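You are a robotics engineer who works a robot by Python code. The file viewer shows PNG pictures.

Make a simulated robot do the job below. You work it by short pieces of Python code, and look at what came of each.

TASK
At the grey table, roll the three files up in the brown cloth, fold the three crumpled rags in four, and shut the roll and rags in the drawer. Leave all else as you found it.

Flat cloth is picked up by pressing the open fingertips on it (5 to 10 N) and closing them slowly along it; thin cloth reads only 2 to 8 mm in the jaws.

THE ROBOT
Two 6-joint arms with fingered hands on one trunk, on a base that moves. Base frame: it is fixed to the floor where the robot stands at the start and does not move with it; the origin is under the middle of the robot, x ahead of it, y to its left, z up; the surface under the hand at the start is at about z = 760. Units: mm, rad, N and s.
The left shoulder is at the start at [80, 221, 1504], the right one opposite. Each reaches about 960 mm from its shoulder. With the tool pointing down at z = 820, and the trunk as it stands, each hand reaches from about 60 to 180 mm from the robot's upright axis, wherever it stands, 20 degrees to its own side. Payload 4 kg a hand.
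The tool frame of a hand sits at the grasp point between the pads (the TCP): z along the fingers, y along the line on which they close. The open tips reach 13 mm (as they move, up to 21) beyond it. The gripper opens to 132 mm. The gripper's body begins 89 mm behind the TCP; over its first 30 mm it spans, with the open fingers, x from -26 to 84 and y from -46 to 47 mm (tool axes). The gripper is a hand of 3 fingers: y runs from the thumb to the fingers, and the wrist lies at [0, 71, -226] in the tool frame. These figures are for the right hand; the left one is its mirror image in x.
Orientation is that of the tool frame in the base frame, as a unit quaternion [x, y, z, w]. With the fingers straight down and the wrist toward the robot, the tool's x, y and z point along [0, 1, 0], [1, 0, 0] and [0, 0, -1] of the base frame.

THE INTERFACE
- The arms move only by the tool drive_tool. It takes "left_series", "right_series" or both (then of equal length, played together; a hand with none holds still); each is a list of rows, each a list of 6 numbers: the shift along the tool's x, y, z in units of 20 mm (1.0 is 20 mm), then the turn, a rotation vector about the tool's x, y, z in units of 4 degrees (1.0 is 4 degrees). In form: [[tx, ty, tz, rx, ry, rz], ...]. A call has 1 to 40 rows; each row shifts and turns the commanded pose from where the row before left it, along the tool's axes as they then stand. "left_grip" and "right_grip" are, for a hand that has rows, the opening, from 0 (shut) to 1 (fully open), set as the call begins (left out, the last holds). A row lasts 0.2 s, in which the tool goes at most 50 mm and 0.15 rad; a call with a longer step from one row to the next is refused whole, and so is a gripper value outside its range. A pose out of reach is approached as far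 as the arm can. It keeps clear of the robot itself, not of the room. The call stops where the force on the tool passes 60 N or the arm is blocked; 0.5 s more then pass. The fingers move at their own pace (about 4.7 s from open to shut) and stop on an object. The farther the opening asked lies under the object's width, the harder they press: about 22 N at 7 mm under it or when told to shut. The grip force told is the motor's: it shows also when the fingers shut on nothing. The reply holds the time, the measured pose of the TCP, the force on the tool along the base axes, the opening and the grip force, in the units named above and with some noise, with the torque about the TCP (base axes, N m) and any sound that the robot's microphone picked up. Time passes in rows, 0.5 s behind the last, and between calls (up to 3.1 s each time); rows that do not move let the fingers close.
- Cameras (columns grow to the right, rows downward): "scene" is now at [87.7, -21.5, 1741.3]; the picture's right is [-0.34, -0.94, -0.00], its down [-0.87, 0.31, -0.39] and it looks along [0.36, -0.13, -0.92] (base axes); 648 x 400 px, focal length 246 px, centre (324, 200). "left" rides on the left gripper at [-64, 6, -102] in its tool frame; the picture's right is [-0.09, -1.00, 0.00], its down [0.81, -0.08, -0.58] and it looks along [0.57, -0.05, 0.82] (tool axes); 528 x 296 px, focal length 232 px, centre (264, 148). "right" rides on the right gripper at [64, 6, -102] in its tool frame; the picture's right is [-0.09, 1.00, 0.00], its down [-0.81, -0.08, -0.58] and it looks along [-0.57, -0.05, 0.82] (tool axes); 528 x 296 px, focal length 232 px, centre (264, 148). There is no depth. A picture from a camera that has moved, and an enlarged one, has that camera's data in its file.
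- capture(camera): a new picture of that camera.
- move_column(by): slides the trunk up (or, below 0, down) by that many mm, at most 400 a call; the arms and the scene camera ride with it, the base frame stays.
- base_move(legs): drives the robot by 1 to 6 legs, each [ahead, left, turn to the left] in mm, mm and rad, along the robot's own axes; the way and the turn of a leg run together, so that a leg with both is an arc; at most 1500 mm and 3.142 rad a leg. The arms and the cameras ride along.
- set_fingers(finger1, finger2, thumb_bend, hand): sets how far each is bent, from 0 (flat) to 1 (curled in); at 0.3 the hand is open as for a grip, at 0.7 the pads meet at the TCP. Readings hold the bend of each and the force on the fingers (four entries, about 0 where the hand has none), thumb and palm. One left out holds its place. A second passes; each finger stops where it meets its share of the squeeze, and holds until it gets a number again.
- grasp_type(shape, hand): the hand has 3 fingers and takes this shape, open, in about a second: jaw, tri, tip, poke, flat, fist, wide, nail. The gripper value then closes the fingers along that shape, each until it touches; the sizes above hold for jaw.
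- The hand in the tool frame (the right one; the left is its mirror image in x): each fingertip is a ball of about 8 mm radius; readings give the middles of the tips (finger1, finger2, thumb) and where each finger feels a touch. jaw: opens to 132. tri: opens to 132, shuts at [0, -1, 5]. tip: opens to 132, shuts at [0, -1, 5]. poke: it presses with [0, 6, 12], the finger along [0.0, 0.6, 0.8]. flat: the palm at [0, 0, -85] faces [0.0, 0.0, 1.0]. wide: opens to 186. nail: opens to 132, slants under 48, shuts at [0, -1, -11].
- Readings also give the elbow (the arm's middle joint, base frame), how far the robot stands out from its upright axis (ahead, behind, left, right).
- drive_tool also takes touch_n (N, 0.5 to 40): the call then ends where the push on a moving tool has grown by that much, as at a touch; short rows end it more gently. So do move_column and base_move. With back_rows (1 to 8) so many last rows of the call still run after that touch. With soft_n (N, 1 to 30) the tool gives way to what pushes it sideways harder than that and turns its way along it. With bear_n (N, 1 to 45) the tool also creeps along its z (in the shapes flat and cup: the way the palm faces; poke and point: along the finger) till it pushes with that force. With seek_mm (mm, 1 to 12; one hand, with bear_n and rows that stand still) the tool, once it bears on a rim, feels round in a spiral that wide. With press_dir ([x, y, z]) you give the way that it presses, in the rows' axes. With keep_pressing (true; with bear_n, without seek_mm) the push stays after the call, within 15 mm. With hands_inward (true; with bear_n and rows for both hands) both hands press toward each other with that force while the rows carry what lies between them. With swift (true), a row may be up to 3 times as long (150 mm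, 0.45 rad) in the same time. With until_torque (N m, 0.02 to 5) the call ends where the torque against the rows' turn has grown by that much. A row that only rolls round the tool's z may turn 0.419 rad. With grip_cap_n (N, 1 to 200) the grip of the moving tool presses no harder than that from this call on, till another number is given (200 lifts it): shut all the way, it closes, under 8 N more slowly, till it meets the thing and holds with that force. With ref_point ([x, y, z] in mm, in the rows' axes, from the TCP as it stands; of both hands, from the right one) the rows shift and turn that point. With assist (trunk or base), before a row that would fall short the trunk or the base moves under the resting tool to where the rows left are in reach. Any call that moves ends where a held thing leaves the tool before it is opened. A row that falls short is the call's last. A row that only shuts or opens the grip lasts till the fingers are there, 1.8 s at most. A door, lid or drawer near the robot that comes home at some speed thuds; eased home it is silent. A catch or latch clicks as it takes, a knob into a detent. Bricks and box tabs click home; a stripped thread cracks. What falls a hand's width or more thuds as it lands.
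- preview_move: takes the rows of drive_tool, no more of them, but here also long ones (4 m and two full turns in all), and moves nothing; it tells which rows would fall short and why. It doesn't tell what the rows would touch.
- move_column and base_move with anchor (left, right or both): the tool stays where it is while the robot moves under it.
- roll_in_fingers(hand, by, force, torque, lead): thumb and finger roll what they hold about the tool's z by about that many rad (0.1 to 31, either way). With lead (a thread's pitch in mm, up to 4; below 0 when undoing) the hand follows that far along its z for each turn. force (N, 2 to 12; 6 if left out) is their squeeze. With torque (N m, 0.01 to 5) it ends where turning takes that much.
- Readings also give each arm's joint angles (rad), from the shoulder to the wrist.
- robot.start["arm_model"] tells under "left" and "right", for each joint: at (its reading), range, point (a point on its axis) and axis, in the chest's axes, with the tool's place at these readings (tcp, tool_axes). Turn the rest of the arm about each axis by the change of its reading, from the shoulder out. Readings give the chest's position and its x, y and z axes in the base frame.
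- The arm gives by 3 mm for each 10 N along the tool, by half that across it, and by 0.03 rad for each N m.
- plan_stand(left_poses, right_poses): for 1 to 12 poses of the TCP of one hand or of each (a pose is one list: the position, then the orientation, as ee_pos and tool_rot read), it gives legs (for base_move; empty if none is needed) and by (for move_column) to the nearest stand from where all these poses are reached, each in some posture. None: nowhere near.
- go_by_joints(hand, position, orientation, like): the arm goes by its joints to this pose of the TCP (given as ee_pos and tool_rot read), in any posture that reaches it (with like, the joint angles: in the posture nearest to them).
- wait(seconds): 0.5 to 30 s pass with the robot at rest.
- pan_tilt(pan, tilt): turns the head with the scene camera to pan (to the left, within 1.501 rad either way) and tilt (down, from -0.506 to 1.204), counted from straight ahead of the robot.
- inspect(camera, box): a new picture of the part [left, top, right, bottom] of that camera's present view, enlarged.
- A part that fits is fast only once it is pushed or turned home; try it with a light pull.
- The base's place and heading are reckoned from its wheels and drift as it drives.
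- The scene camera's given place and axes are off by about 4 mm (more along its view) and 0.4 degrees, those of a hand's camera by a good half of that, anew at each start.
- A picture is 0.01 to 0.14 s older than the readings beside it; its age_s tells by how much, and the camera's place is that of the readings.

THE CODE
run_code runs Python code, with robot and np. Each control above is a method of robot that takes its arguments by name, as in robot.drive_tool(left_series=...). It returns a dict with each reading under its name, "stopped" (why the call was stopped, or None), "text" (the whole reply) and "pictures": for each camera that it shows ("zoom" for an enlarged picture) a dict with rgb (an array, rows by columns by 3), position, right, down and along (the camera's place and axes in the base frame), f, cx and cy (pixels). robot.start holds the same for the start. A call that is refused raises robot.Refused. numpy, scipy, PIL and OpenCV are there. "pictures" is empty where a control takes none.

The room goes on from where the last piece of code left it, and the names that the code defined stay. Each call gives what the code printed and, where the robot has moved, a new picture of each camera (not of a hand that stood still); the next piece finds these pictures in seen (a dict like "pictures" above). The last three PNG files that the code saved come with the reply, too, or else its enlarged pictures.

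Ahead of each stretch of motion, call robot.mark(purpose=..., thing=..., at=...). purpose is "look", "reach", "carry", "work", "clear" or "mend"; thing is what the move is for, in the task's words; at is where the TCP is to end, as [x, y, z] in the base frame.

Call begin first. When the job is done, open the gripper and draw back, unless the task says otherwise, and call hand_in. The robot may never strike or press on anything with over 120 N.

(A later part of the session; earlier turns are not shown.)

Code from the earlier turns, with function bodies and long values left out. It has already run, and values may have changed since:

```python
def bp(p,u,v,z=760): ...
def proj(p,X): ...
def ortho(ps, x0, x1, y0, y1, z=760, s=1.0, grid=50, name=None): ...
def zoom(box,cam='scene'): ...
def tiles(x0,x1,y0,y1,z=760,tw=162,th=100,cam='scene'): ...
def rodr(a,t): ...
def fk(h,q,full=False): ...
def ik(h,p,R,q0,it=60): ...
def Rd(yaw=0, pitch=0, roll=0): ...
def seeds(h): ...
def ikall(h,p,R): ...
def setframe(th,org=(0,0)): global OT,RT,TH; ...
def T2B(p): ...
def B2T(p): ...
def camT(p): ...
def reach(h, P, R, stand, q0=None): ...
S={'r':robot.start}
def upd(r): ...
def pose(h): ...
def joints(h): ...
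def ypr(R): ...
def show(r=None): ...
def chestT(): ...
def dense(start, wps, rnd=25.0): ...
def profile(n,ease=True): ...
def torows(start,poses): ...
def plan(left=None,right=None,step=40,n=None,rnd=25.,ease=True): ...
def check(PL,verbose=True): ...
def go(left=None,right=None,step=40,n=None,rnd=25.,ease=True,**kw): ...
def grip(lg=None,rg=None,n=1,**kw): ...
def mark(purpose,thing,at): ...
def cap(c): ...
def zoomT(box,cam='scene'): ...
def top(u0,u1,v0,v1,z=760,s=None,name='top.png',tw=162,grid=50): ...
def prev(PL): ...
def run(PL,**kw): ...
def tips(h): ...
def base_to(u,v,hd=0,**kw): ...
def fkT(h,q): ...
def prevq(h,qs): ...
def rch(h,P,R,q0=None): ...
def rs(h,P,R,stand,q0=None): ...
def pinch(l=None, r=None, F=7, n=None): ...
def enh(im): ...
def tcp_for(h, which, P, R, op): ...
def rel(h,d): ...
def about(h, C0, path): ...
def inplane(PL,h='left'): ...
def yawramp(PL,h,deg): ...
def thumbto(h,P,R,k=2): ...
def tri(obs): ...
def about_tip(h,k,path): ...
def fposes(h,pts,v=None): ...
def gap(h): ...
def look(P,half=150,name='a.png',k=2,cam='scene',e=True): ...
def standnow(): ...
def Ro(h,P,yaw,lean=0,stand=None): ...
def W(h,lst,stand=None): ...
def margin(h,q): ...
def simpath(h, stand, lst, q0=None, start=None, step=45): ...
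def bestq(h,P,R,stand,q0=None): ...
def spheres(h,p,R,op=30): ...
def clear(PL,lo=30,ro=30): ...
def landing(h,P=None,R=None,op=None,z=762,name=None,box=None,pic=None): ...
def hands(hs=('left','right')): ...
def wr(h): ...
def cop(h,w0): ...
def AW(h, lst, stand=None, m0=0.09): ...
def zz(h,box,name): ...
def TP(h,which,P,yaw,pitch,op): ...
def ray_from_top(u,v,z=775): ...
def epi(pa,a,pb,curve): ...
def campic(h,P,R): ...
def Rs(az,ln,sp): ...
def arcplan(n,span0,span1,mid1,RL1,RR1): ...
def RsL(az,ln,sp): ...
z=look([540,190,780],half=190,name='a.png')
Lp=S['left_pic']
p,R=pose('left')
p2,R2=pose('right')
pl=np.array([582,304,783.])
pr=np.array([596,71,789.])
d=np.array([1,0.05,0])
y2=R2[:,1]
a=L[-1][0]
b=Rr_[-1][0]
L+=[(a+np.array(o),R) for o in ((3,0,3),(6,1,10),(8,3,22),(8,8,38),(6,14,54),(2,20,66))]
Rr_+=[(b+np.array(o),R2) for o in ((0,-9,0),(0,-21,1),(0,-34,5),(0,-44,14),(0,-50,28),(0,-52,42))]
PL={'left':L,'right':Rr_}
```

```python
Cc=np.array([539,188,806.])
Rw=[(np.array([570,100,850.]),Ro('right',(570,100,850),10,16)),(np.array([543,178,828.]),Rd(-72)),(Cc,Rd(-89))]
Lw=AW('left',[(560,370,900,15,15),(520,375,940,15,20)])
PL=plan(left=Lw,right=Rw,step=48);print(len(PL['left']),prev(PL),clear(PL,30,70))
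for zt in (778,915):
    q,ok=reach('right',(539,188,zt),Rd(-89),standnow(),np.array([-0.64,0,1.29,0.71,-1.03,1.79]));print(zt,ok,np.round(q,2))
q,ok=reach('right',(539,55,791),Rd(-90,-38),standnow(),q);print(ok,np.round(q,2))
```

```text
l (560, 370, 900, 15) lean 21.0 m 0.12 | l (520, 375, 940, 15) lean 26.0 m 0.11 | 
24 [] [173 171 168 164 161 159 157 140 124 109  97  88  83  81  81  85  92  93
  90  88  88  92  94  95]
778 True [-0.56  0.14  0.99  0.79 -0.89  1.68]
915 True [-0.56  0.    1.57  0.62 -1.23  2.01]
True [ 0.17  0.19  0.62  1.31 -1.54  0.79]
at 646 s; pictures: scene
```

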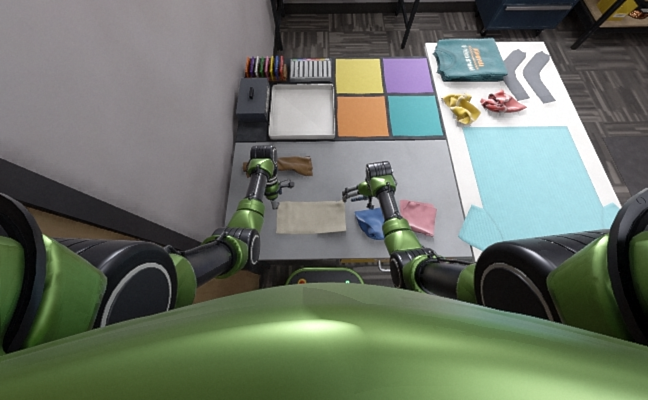

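```python
Rw=[(np.array([570,100,850.]),Ro('right',(570,100,850),10,16)),(np.array([536,178,828.]),Rd(-72)),(np.array([531,187,800.]),Rd(-89)),(np.array([531,187,781.]),Rd(-89))]
PL=plan(left=Lw,right=Rw,step=48);print(prev(PL))
mark('reach','beige rag',(531,187,778))
run(PL,rg=70)
mark('work','beige rag',(531,187,777))
pinch(r=70,F=6)
hands(('right',))
z=look([535,187,780],half=170,name='a.png')
```

```text
[]
t 651.4 stopped: None | base [137. 133.] 0.0 chest z 1551.3
  left [520.8 375.1 940.1] ypr [16.1 25.2 -5.7] open 30.7 gripF 0.1 F [-0.4 -2.  -2.4] ff [0.0, 0.0, 0.0, 0.1, 0.0, 0.1] q [ 0.12 -0.3   1.96  0.12 -1.9   0.13]
  right [530.9 187.7 781.2] ypr [-89.   -0.1  -0. ] open 70.6 gripF 0.0 F [ 0.3 -0.2  0.2] ff [0.0, 0.0, 0.0, 0.1, 0.0, 0.0] q [-0.57  0.11  1.04  0.78 -0.9   1.7 ]
   left joints allow a turn about the tool's z of: [3.142, -1.396] | right joints allow a turn about the tool's z of: [0.698, -1.571]
t 652.3 stopped: None | base [137. 133.] 0.0 chest z 1551.3
  left [520.8 375.1 940. ] ypr [16.1 25.2 -5.7] open 30.7 gripF 0.1 F [-0.3 -2.  -2.4] ff [0.0, 0.1, 0.0, 0.1, 0.0, 0.0] q [ 0.12 -0.3   1.96  0.12 -1.9   0.13]
  right [530.8 187.6 777.4] ypr [-89.   -0.3  -0.1] open 70.6 gripF 0.1 F [0.4 0.5 0.4] ff [0.0, 0.0, 0.1, 0.0, 0.0, 0.0] q [-0.57  0.12  1.02  0.79 -0.88  1.68]
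   right joints allow a turn about the tool's z of: [0.698, -1.396]
t 658.5 stopped: None | base [137. 133.] 0.0 chest z 1551.3
  left [520.6 375.  940.1] ypr [16.1 25.2 -5.7] open 30.7 gripF 0.0 F [-0.7 -2.  -2.9] ff [0.0, 0.0, 0.1, 0.0, 0.0, 0.0] q [ 0.12 -0.3   1.96  0.12 -1.9   0.13]
  right [531.8 187.7 774.7] ypr [-89.1  -0.3  -0. ] open 0.0 gripF 21.7 F [-1.2  0.6  6.4] ff [0.1, 0.0, 0.0, 0.0, 0.0, 0.0] q [-0.57  0.12  1.    0.8  -0.88  1.67]
   right joints allow a turn about the tool's z of: [0.698, -1.396]
gaps 47.8 2.2
at 659 s; pictures: scene, right, left, right.png, a.png
```

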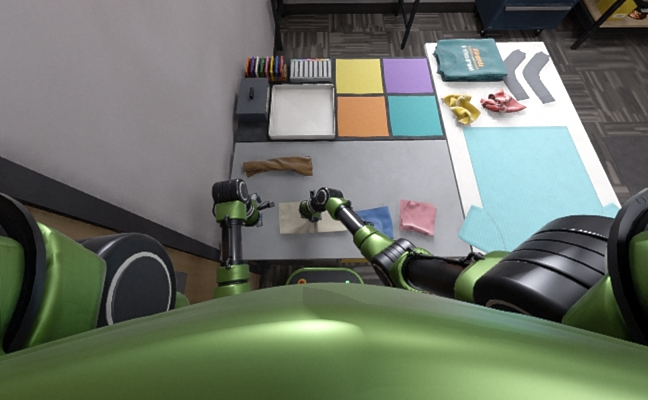

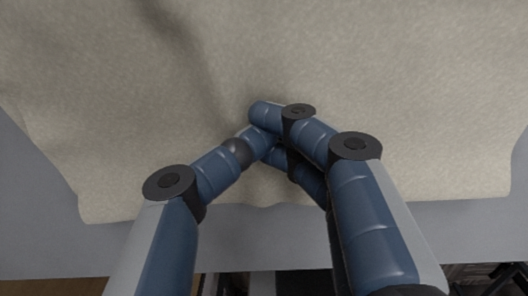

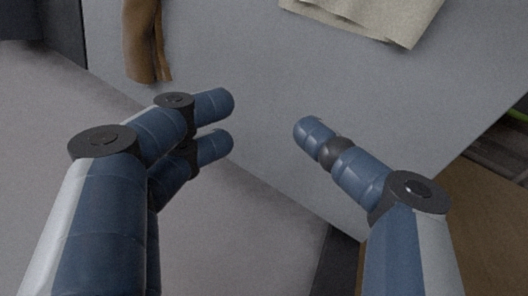

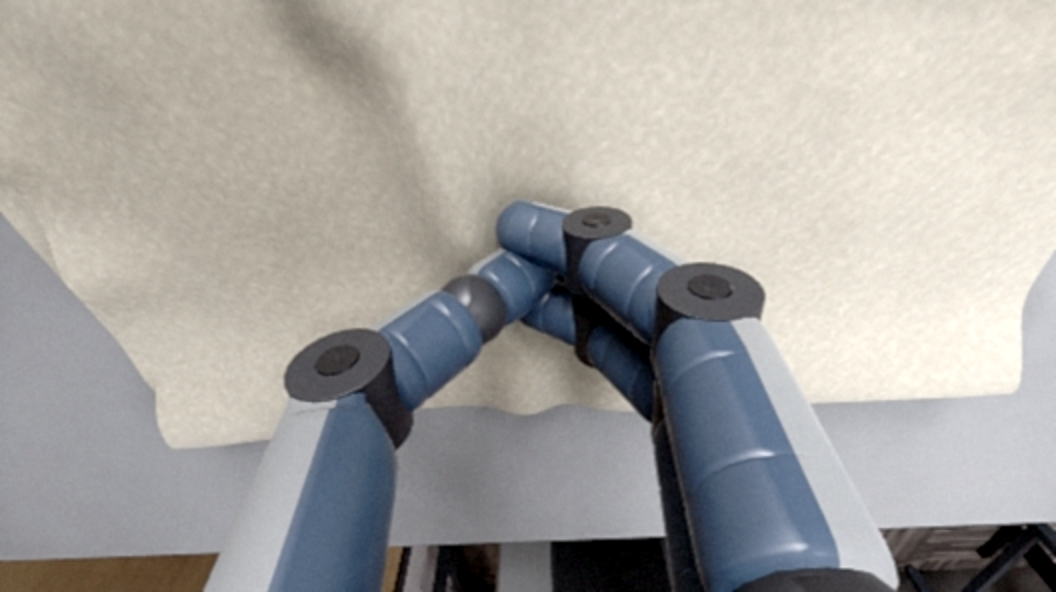

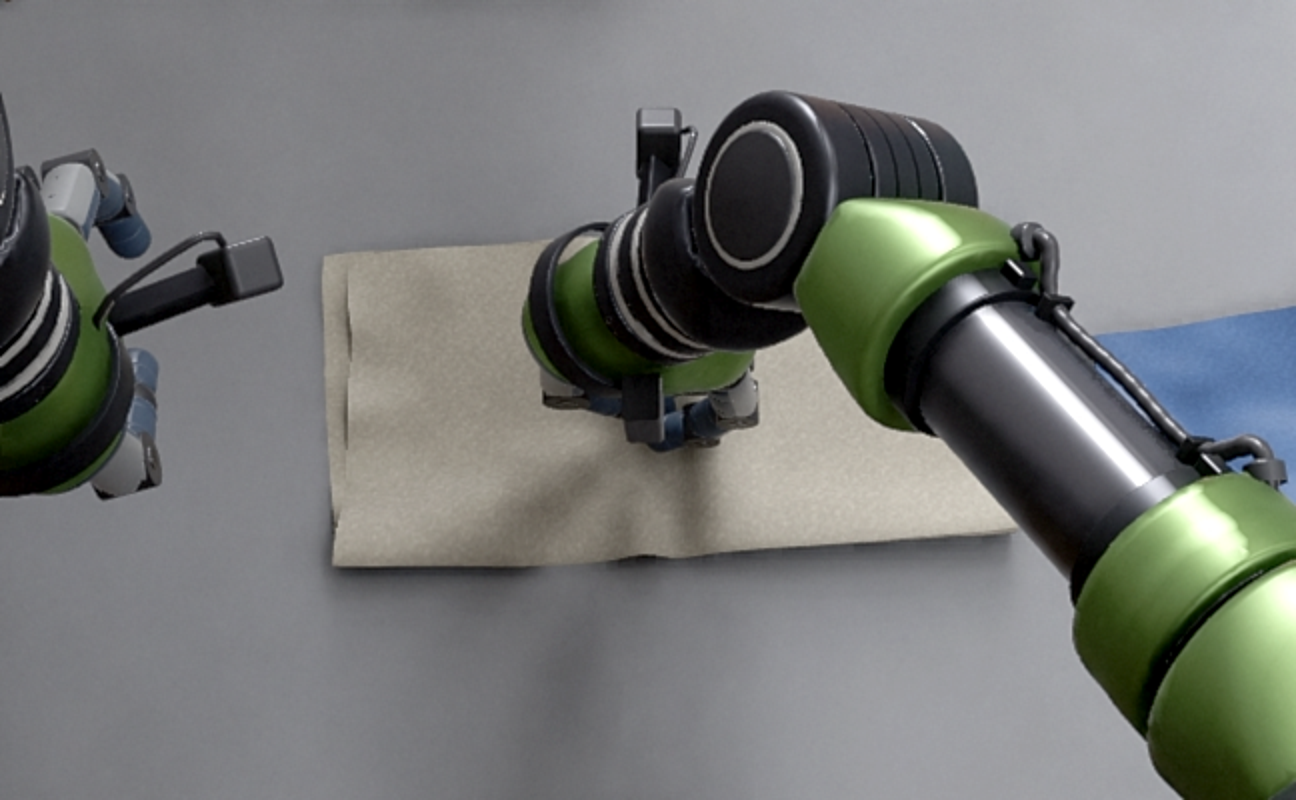

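```python
mark('mend','beige rag',(532,186,775))
R=Rd(-89)
go(right=[(np.array([532,186,790.]),R)],n=2)
PL={'right':[(np.array([532,186,790.]),R)]*10+[(np.array([532,186,zz_]),R) for zz_ in (786,781,777.5)]}
run(PL,rg=70)
grip(rg=70,n=6,bear_n=7)
print(np.round(tips('right'),1))
```

```text
t 659.5 stopped: None | base [137. 133.] 0.0 chest z 1551.3
  left [520.6 375.1 940.2] ypr [16.1 25.2 -5.7] open 30.7 gripF 0.1 F [-0.3 -1.3 -2.7] ff [0.1, 0.0, 0.0, 0.0, 0.0, 0.0] q [ 0.12 -0.3   1.96  0.12 -1.9   0.13]
  right [531.1 185.9 788.2] ypr [-88.5   0.2   0. ] open 0.0 gripF 22.2 F [ 0.3  0.8 -0.5] ff [0.0, 0.0, 0.0, 0.0, 0.1, 0.0] q [-0.57  0.1   1.08  0.76 -0.92  1.72]
   right joints allow a turn about the tool's z of: [0.698, -1.92]
t 662.6 stopped: None | base [137. 133.] 0.0 chest z 1551.3
  left [520.8 375.  940.1] ypr [16.1 25.2 -5.7] open 30.7 gripF 0.1 F [-0.7 -2.  -2.3] ff [0.0, 0.1, 0.0, 0.1, 0.1, 0.1] q [ 0.12 -0.3   1.96  0.12 -1.9   0.13]
  right [532.1 186.1 777.9] ypr [-89.4   0.2   0.1] open 69.5 gripF 0.0 F [0.4 0.8 0.2] ff [0.0, 0.0, 0.1, 0.1, 0.0, 0.0] q [-0.57  0.11  1.02  0.78 -0.88  1.7 ]
   right joints allow a turn about the tool's z of: [0.698, -1.396]
t 664.5 stopped: None | base [137. 133.] 0.0 chest z 1551.3
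  left [520.8 375.  940.1] ypr [16.1 25.2 -5.7] open 30.7 gripF 0.0 F [-0.6 -1.7 -2.4] ff [0.0, 0.0, 0.1, 0.1, 0.1, 0.0] q [ 0.12 -0.3   1.96  0.12 -1.9   0.13]
  right [532.9 186.7 775.1] ypr [-89.5   0.4   0.2] open 70.3 gripF 0.1 F [-1.2  0.2  5.5] ff [0.1, 0.0, 0.0, 0.0, 0.0, 0.0] q [-0.58  0.12  1.    0.78 -0.87  1.7 ]
   right joints allow a turn about the tool's z of: [0.698, -1.396]
[[545.3 143.4 769.7]
 [521.6 143.3 770.1]
 [532.2 230.  770.5]]
at 664 s; pictures: scene, right
```

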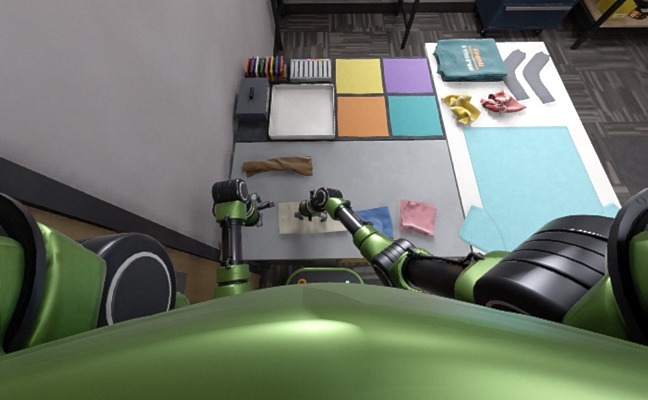

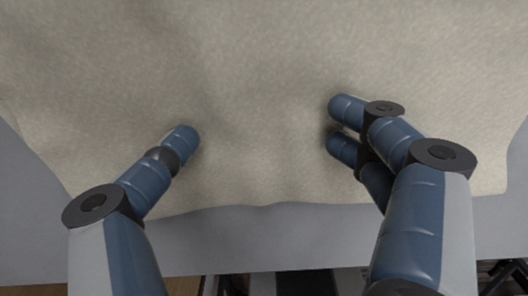

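```python
mark('work','beige rag',(532,186,776))
grip(rg=0,n=15,bear_n=7)
hands(('right',))
z=look([535,187,780],half=170,name='a.png')
```

```text
t 668.1 stopped: None | base [137. 132.] 0.0 chest z 1551.3
  left [520.6 374.8 940.2] ypr [16.1 25.2 -5.7] open 30.7 gripF 0.1 F [-0.9 -1.7 -2.6] ff [0.0, 0.1, 0.0, 0.1, 0.0, 0.1] q [ 0.12 -0.3   1.96  0.12 -1.9   0.13]
  right [534.  185.9 775.5] ypr [-89.4   0.3   0.4] open 5.9 gripF 0.1 F [ 0.  -1.8  8. ] ff [0.0, 0.0, 0.1, 0.0, 0.0, 0.0] q [-0.57  0.12  1.    0.78 -0.87  1.69]
   right joints allow a turn about the tool's z of: [0.698, -1.396]
gaps 47.8 23.2
at 668 s; pictures: scene, right, right.png, a.png
```

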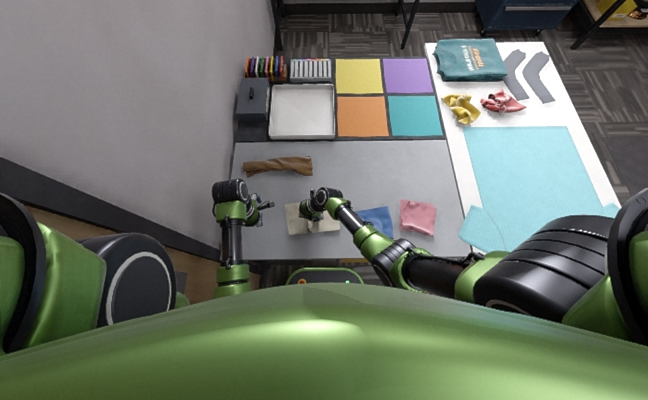

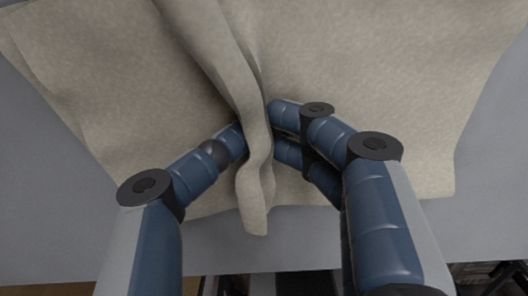

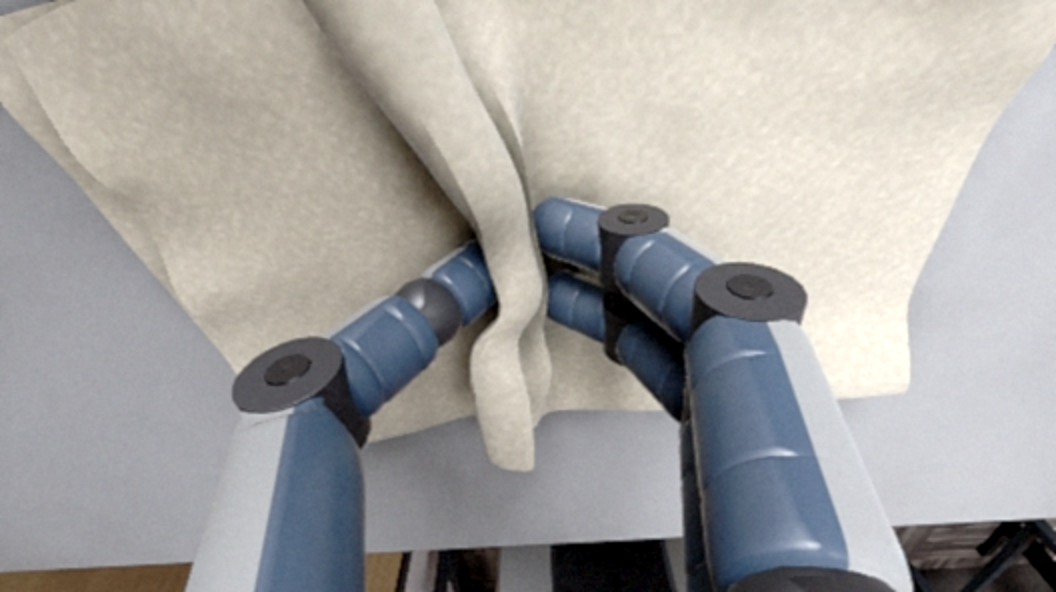

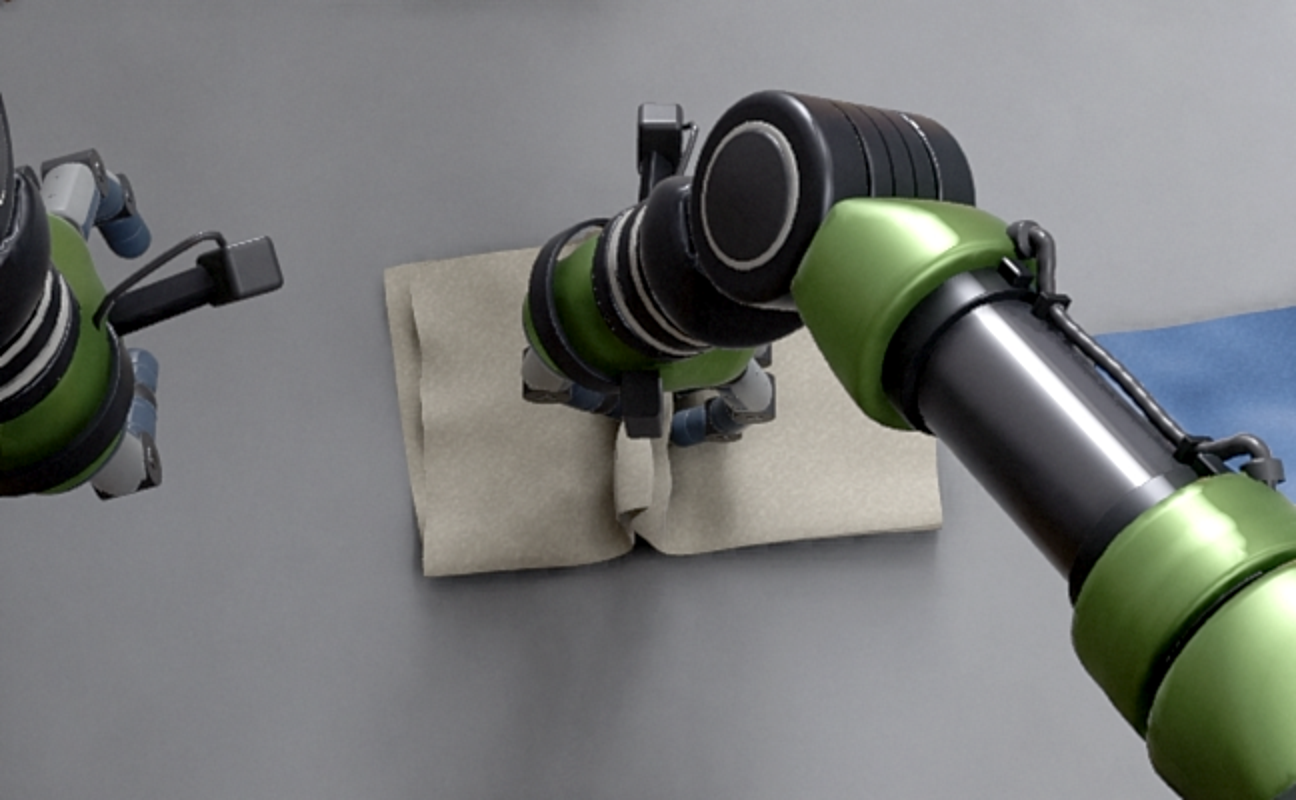

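```python
grip(rg=0,n=2)
print(gap('right'))
R=Rd(-89)
mark('work','beige rag',(534,184,915))
if S['r']['right_grip_force']>12:
    go(right=[(np.array([534,186,820.]),R),(np.array([534,184,915.]),R)],step=26)
hands(('right',))
z=look([530,185,850],half=150,name='a.png')
```

```text
t 669.0 stopped: None | base [137. 133.] 0.0 chest z 1551.2
  left [520.9 375.1 940.1] ypr [16.1 25.2 -5.7] open 30.7 gripF 0.0 F [-1.  -1.9 -2. ] ff [0.0, 0.1, 0.1, 0.1, 0.0, 0.0] q [ 0.12 -0.3   1.96  0.12 -1.9   0.13]
  right [534.1 186.6 774.7] ypr [-89.4   0.2   0.2] open 5.5 gripF 22.1 F [ 0.2 -0.5  4.8] ff [0.0, 0.0, 0.0, 0.0, 0.0, 0.0] q [-0.57  0.12  1.    0.78 -0.87  1.68]
   right joints allow a turn about the tool's z of: [0.698, -1.396]
17.9
t 671.1 stopped: None | base [137. 133.] 0.0 chest z 1551.3
  left [520.9 375.  940.1] ypr [16.1 25.2 -5.7] open 30.7 gripF 0.0 F [-0.5 -1.6 -2.4] ff [0.0, 0.0, 0.0, 0.1, 0.0, 0.1] q [ 0.12 -0.3   1.96  0.12 -1.9   0.13]
  right [532.2 182.4 913.5] ypr [-89.   -0.4   0.1] open 4.8 gripF 21.5 F [ 0.1  0.5 -0.7] ff [0.0, 0.0, 0.1, 0.0, 0.0, 0.1] q [-0.56 -0.02  1.6   0.63 -1.23  2.  ]
   right joints allow a turn about the tool's z of: [0.698, -1.396]
gaps 47.8 15.7
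at 672 s; pictures: scene, right, right.png, a.png
```

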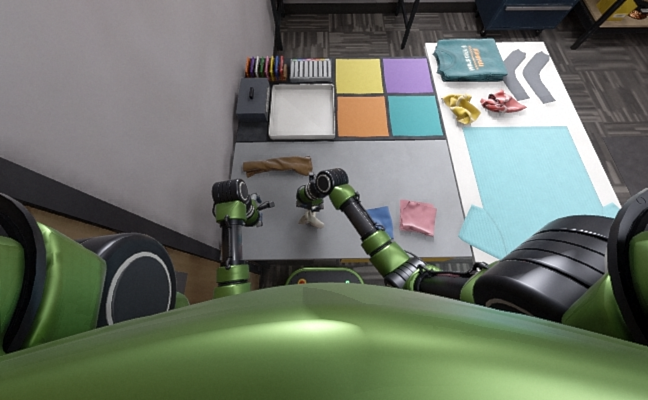

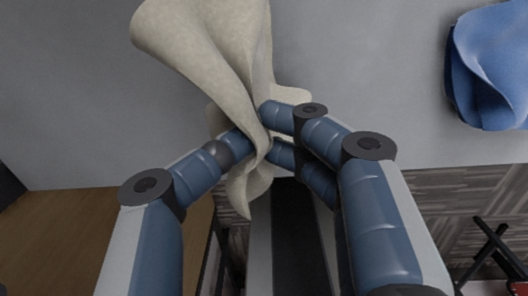

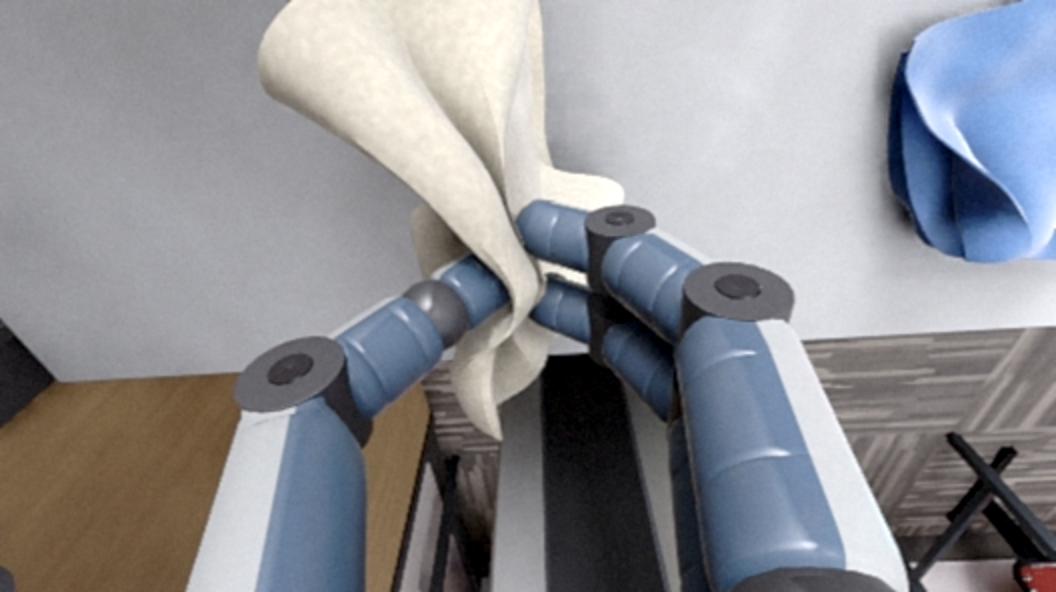

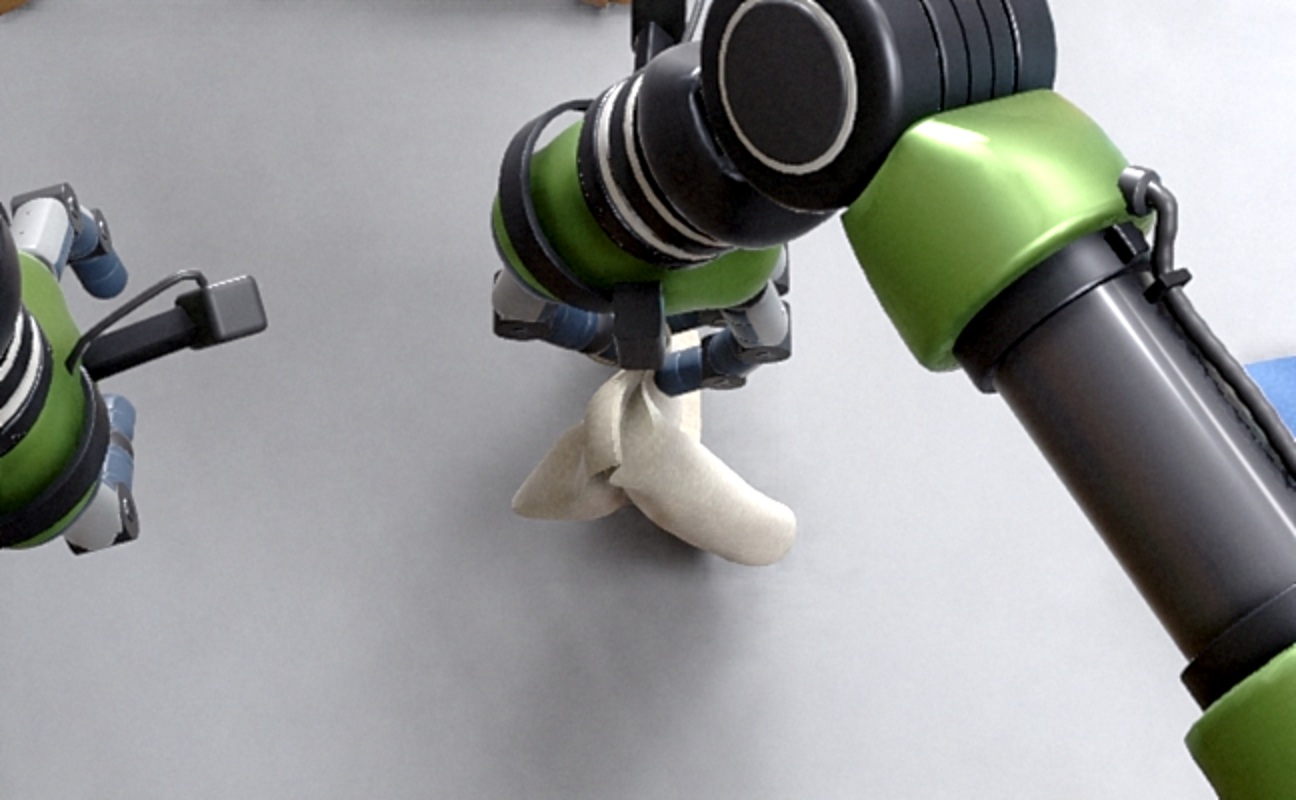

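```python
PL=plan(right=[(np.array([534,178,912.]),Rd(-90,-22)),(np.array([536,166,900.]),Rd(-90,-48))],step=24);print(prev(PL))
mark('work','beige rag',(540,52,791))
run(PL)
hands(('right',))
z=look([530,185,840],half=130,name='a.png')
```

```text
[]
t 675.3 stopped: None | base [137. 133.] 0.0 chest z 1551.3
  left [520.7 374.7 940.2] ypr [16.1 25.2 -5.5] open 30.7 gripF 0.1 F [-0.9 -1.8 -2.2] ff [0.0, 0.1, 0.0, 0.0, 0.0, 0.1] q [ 0.12 -0.3   1.96  0.12 -1.9   0.13]
  right [536.1 166.6 900.1] ypr [-90.1 -47.8  -0.5] open 4.6 gripF 21.6 F [-0.8  1.  -0.7] ff [0.0, 0.1, 0.0, 0.0, 0.1, 0.0] q [-0.12 -0.03  1.18  1.58 -1.45  1.15]
   right joints allow a turn about the tool's z of: [1.396, -4.538]
gaps 47.8 15.6
at 676 s; pictures: scene, right, right.png, a.png
```

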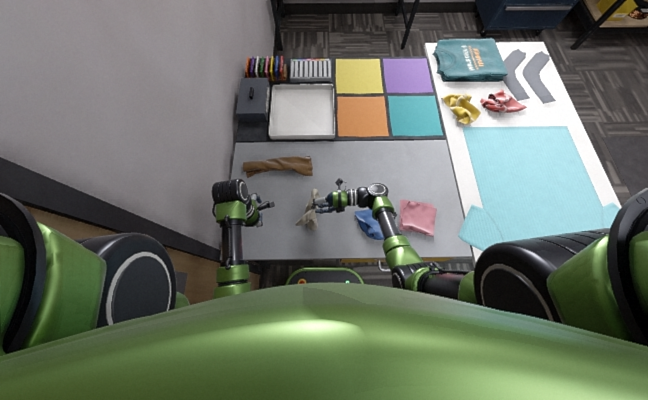

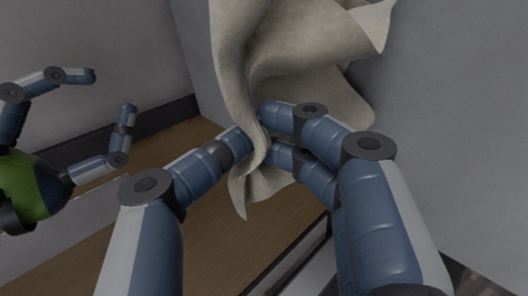

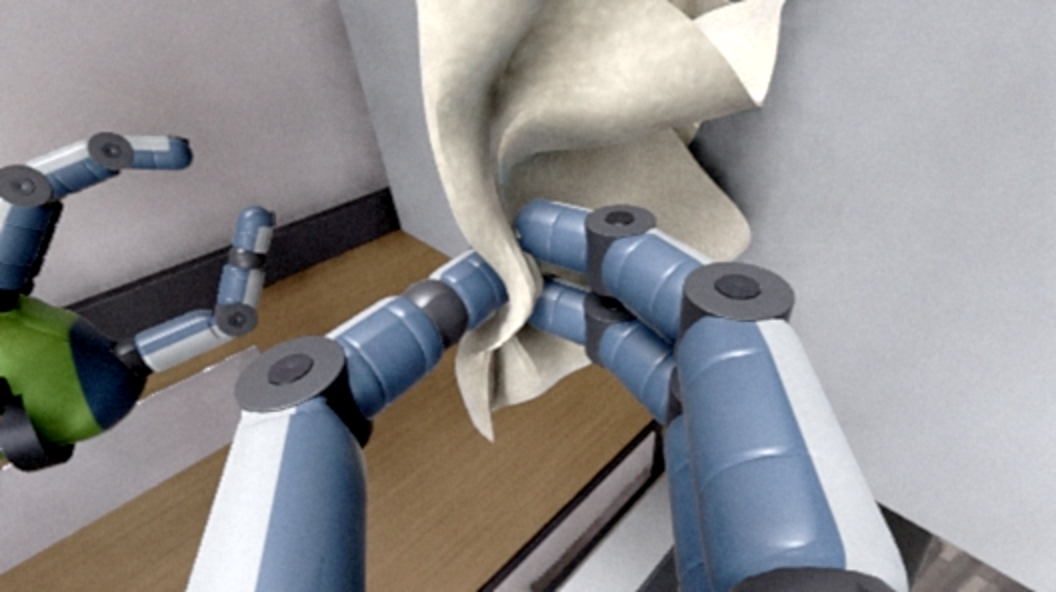

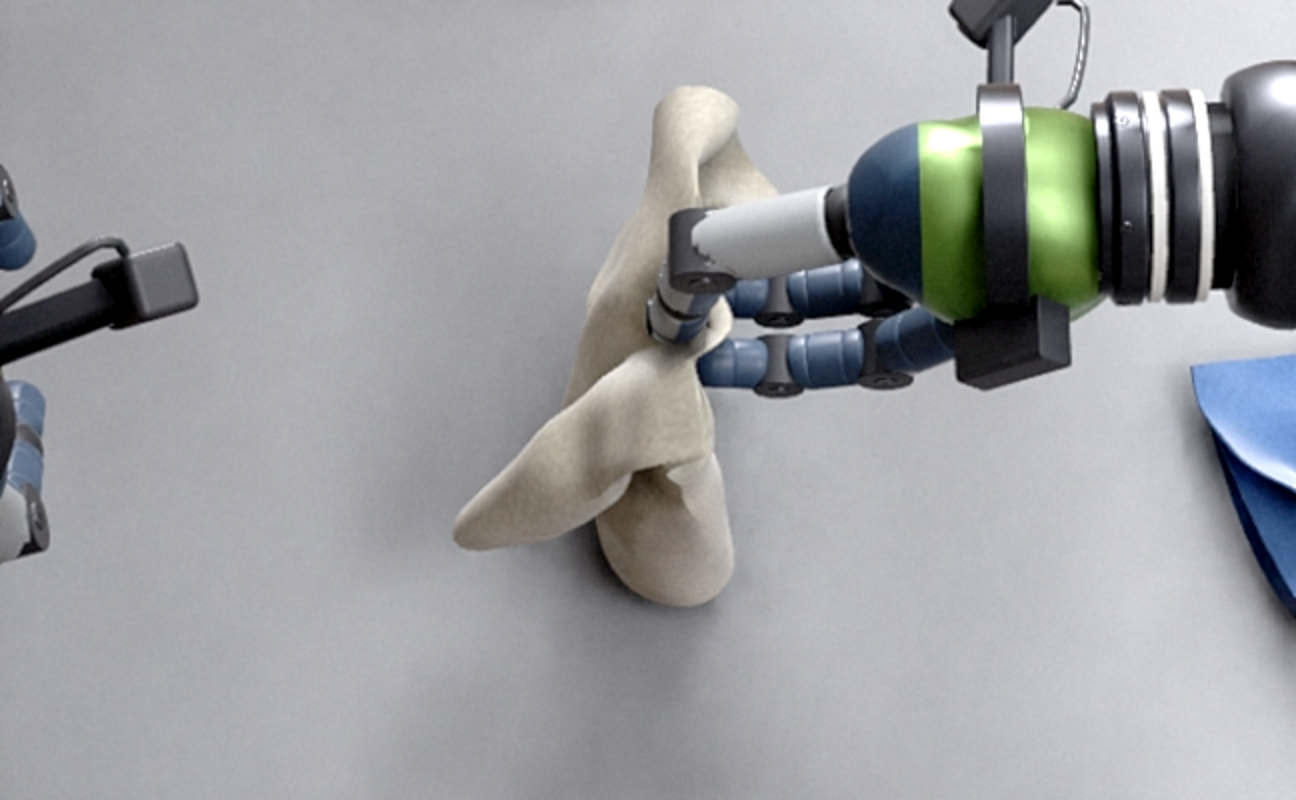

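```python
Rw=[(np.array([538,135,885.]),Rd(-90,-50)),(np.array([540,98,852.]),Rd(-90,-48)),(np.array([541,68,814.]),Rd(-90,-43)),(np.array([542,54,792.]),Rd(-90,-38))]
PL=plan(right=Rw,step=22);print(len(PL['right']),prev(PL))
run(PL)
hands(('right',))
z=look([540,110,780],half=130,name='a.png')
```

```text
9 []
t 677.8 stopped: None | base [137. 133.] 0.0 chest z 1551.3
  left [520.8 374.5 940.2] ypr [16.1 25.2 -5.5] open 30.7 gripF 0.0 F [-0.3 -1.8 -2.8] ff [0.0, 0.0, 0.0, 0.0, 0.0, 0.0] q [ 0.12 -0.3   1.96  0.12 -1.9   0.13]
  right [541.8  54.  791.5] ypr [-90.1 -38.3   0.1] open 4.6 gripF 22.0 F [-0.5  1.1  0.2] ff [0.0, 0.0, 0.0, 0.0, 0.0, 0.0] q [ 0.17  0.19  0.61  1.31 -1.54  0.79]
   right joints allow a turn about the tool's z of: [1.571, -4.189]
gaps 47.8 15.6
at 678 s; pictures: scene, right, right.png, a.png
```

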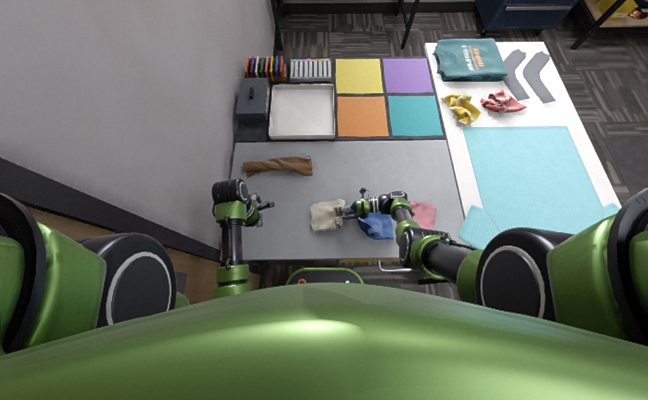

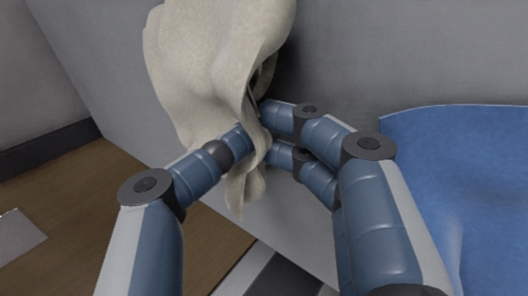

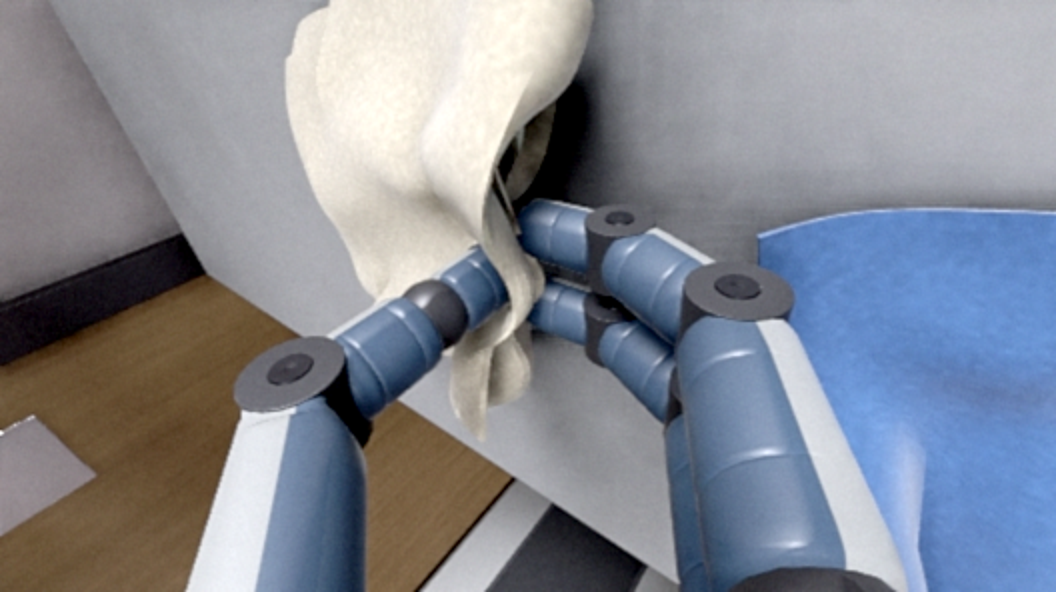

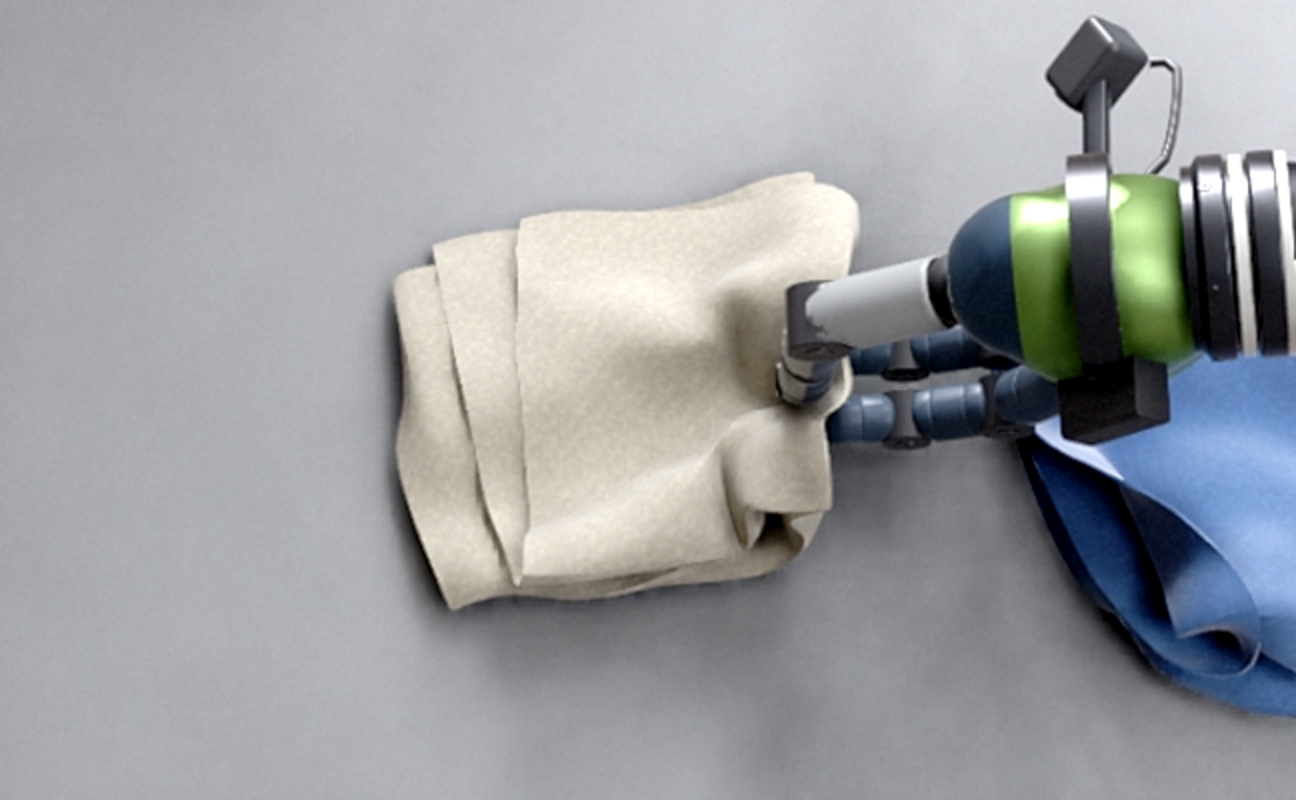

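```python
p,R=pose('right')
mark('clear','beige rag',(542,15,852))
go(right=[(p+[0,0,-1],R)],n=6,rg=32,ease=False)
p,R=pose('right')
go(right=[(p-R[:,2]*30+[0,-2,4],R),(np.array([542,15,852.]),Rd(-90,-32))],step=22)
hands(('right',))
z=look([540,110,780],half=110,name='a.png')
top(430,660,-10,230,z=772,name='top.png',tw=81)
```

```text
t 679.8 stopped: None | base [137. 133.] 0.0 chest z 1551.3
  left [520.8 374.5 940.2] ypr [16.1 25.2 -5.5] open 30.7 gripF 0.0 F [-0.6 -1.8 -2.8] ff [0.1, 0.0, 0.1, 0.0, 0.1, 0.0] q [ 0.12 -0.3   1.96  0.12 -1.9   0.13]
  right [541.6  54.1 790.6] ypr [-90.1 -38.3   0.1] open 32.3 gripF 0.1 F [-0.9  1.2 -0.5] ff [0.0, 0.0, 0.0, 0.0, 0.1, 0.0] q [ 0.17  0.19  0.61  1.31 -1.54  0.78]
   right joints allow a turn about the tool's z of: [1.571, -4.189]
t 681.3 stopped: None | base [137. 133.] 0.0 chest z 1551.3
  left [520.9 374.5 940. ] ypr [16.1 25.2 -5.5] open 30.7 gripF 0.0 F [-1.1 -1.8 -2.8] ff [0.0, 0.0, 0.0, 0.0, 0.0, 0.1] q [ 0.12 -0.3   1.96  0.12 -1.9   0.13]
  right [541.9  14.7 852.4] ypr [-90.2 -31.6  -0.1] open 32.3 gripF 0.0 F [0.  0.3 0. ] ff [0.0, 0.0, 0.0, 0.0, 0.1, 0.0] q [ 0.23 -0.02  1.19  1.19 -1.65  1.12]
   right joints allow a turn about the tool's z of: [1.571, -1.047]
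gaps 47.8 49.8
at 681 s; pictures: scene, right, right.png, a.png, top.png
```

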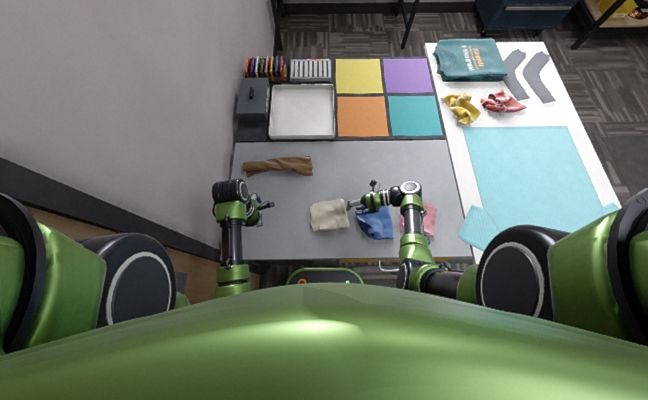

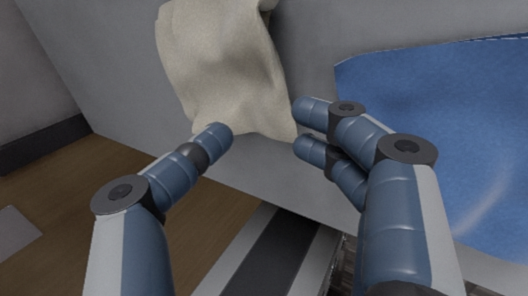

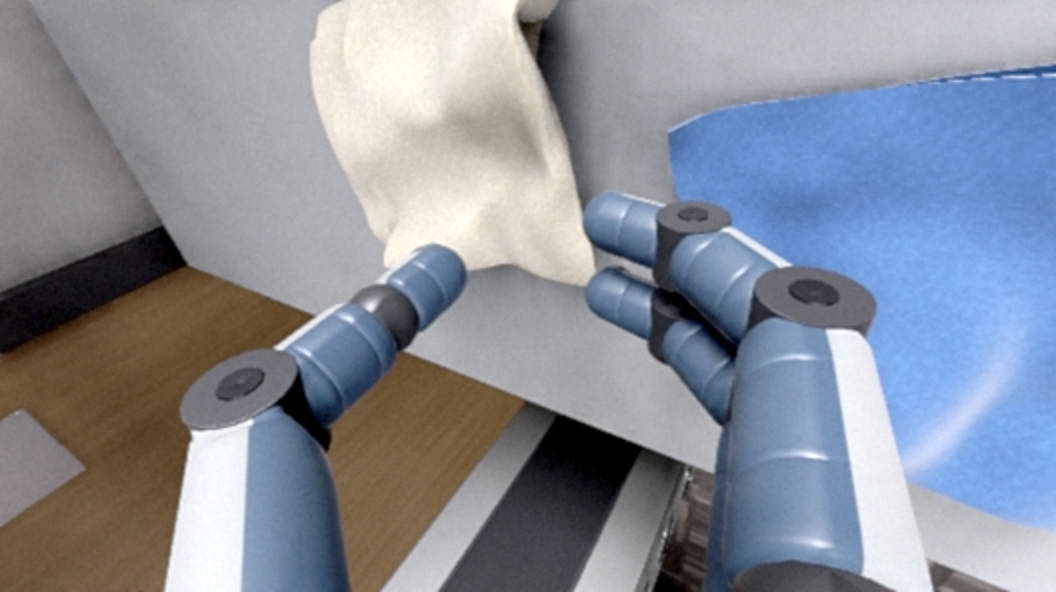

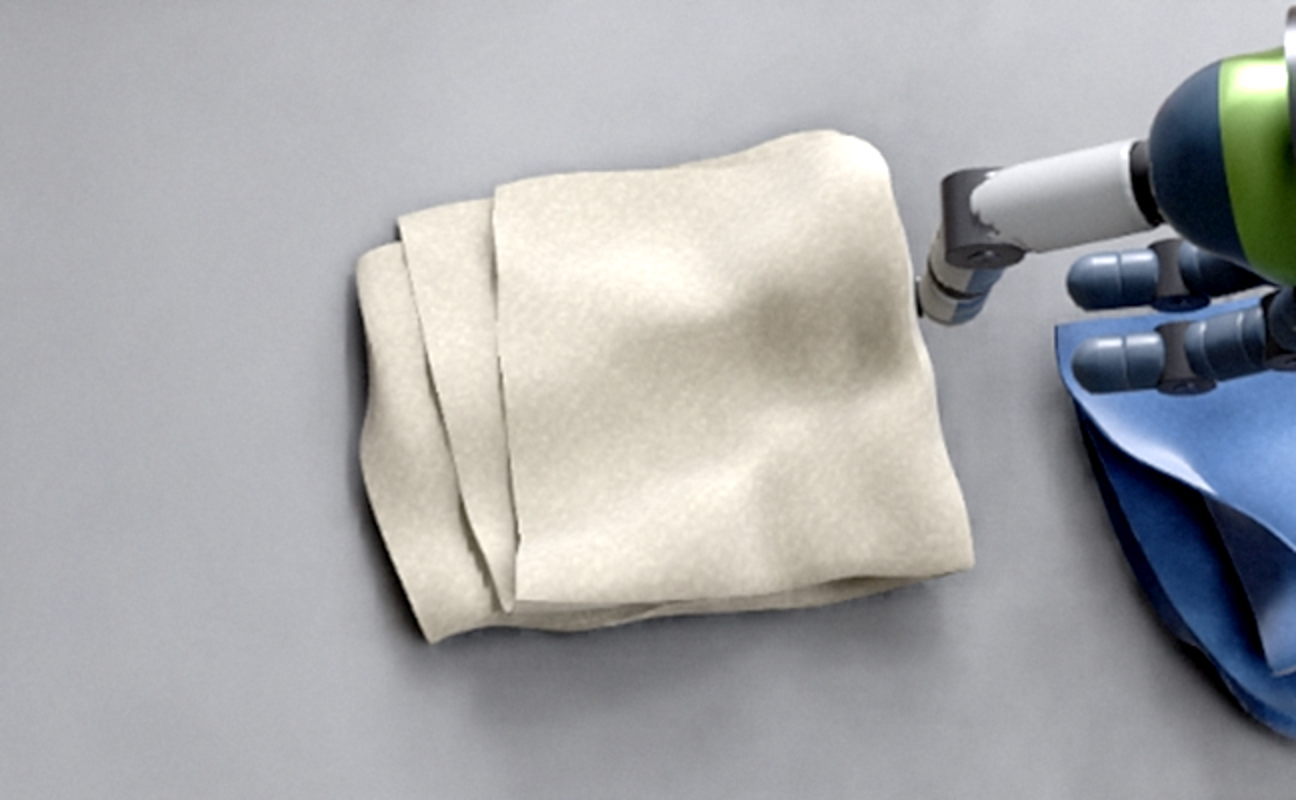

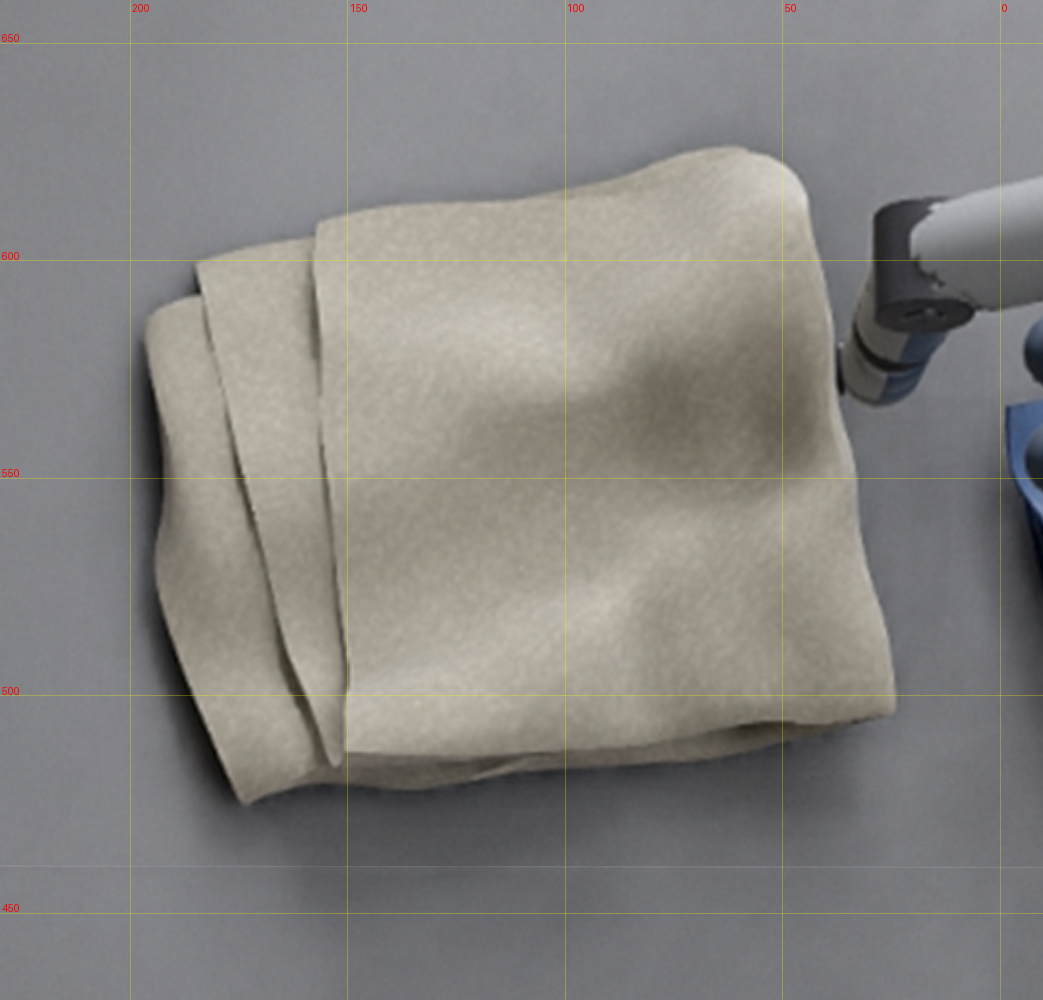

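```python
zA=look([330,-170,700],half=130,name='b.png')
mark('reach','drawer',(318,-170,700))
base_to(-110,-10)
zB=look([340,-170,700],half=230,name='a.png')
hands(('right',))
```

```text
t 683.5 stopped: None | base [-128.   -9.] 0.1 chest z 1551.1
  left [264.2 234.  938.8] ypr [16.  25.1 -5.5] open 30.7 gripF 0.2 F [-0.9 -1.7 -2.1] ff [0.0, 0.0, 0.1, 0.0, 0.0, 0.0] q [ 0.12 -0.3   1.96  0.12 -1.9   0.13]
  right [ 284.6 -126.2  851.6] ypr [-90.4 -31.6  -0.1] open 32.3 gripF 0.0 F [-0.2  0.7 -0.5] ff [0.0, 0.2, 0.0, 0.0, 0.0, 0.0] q [ 0.23 -0.01  1.18  1.19 -1.65  1.12]
gaps 47.8 49.8
at 684 s; pictures: scene, right, left, b.png, a.png, right.png
```

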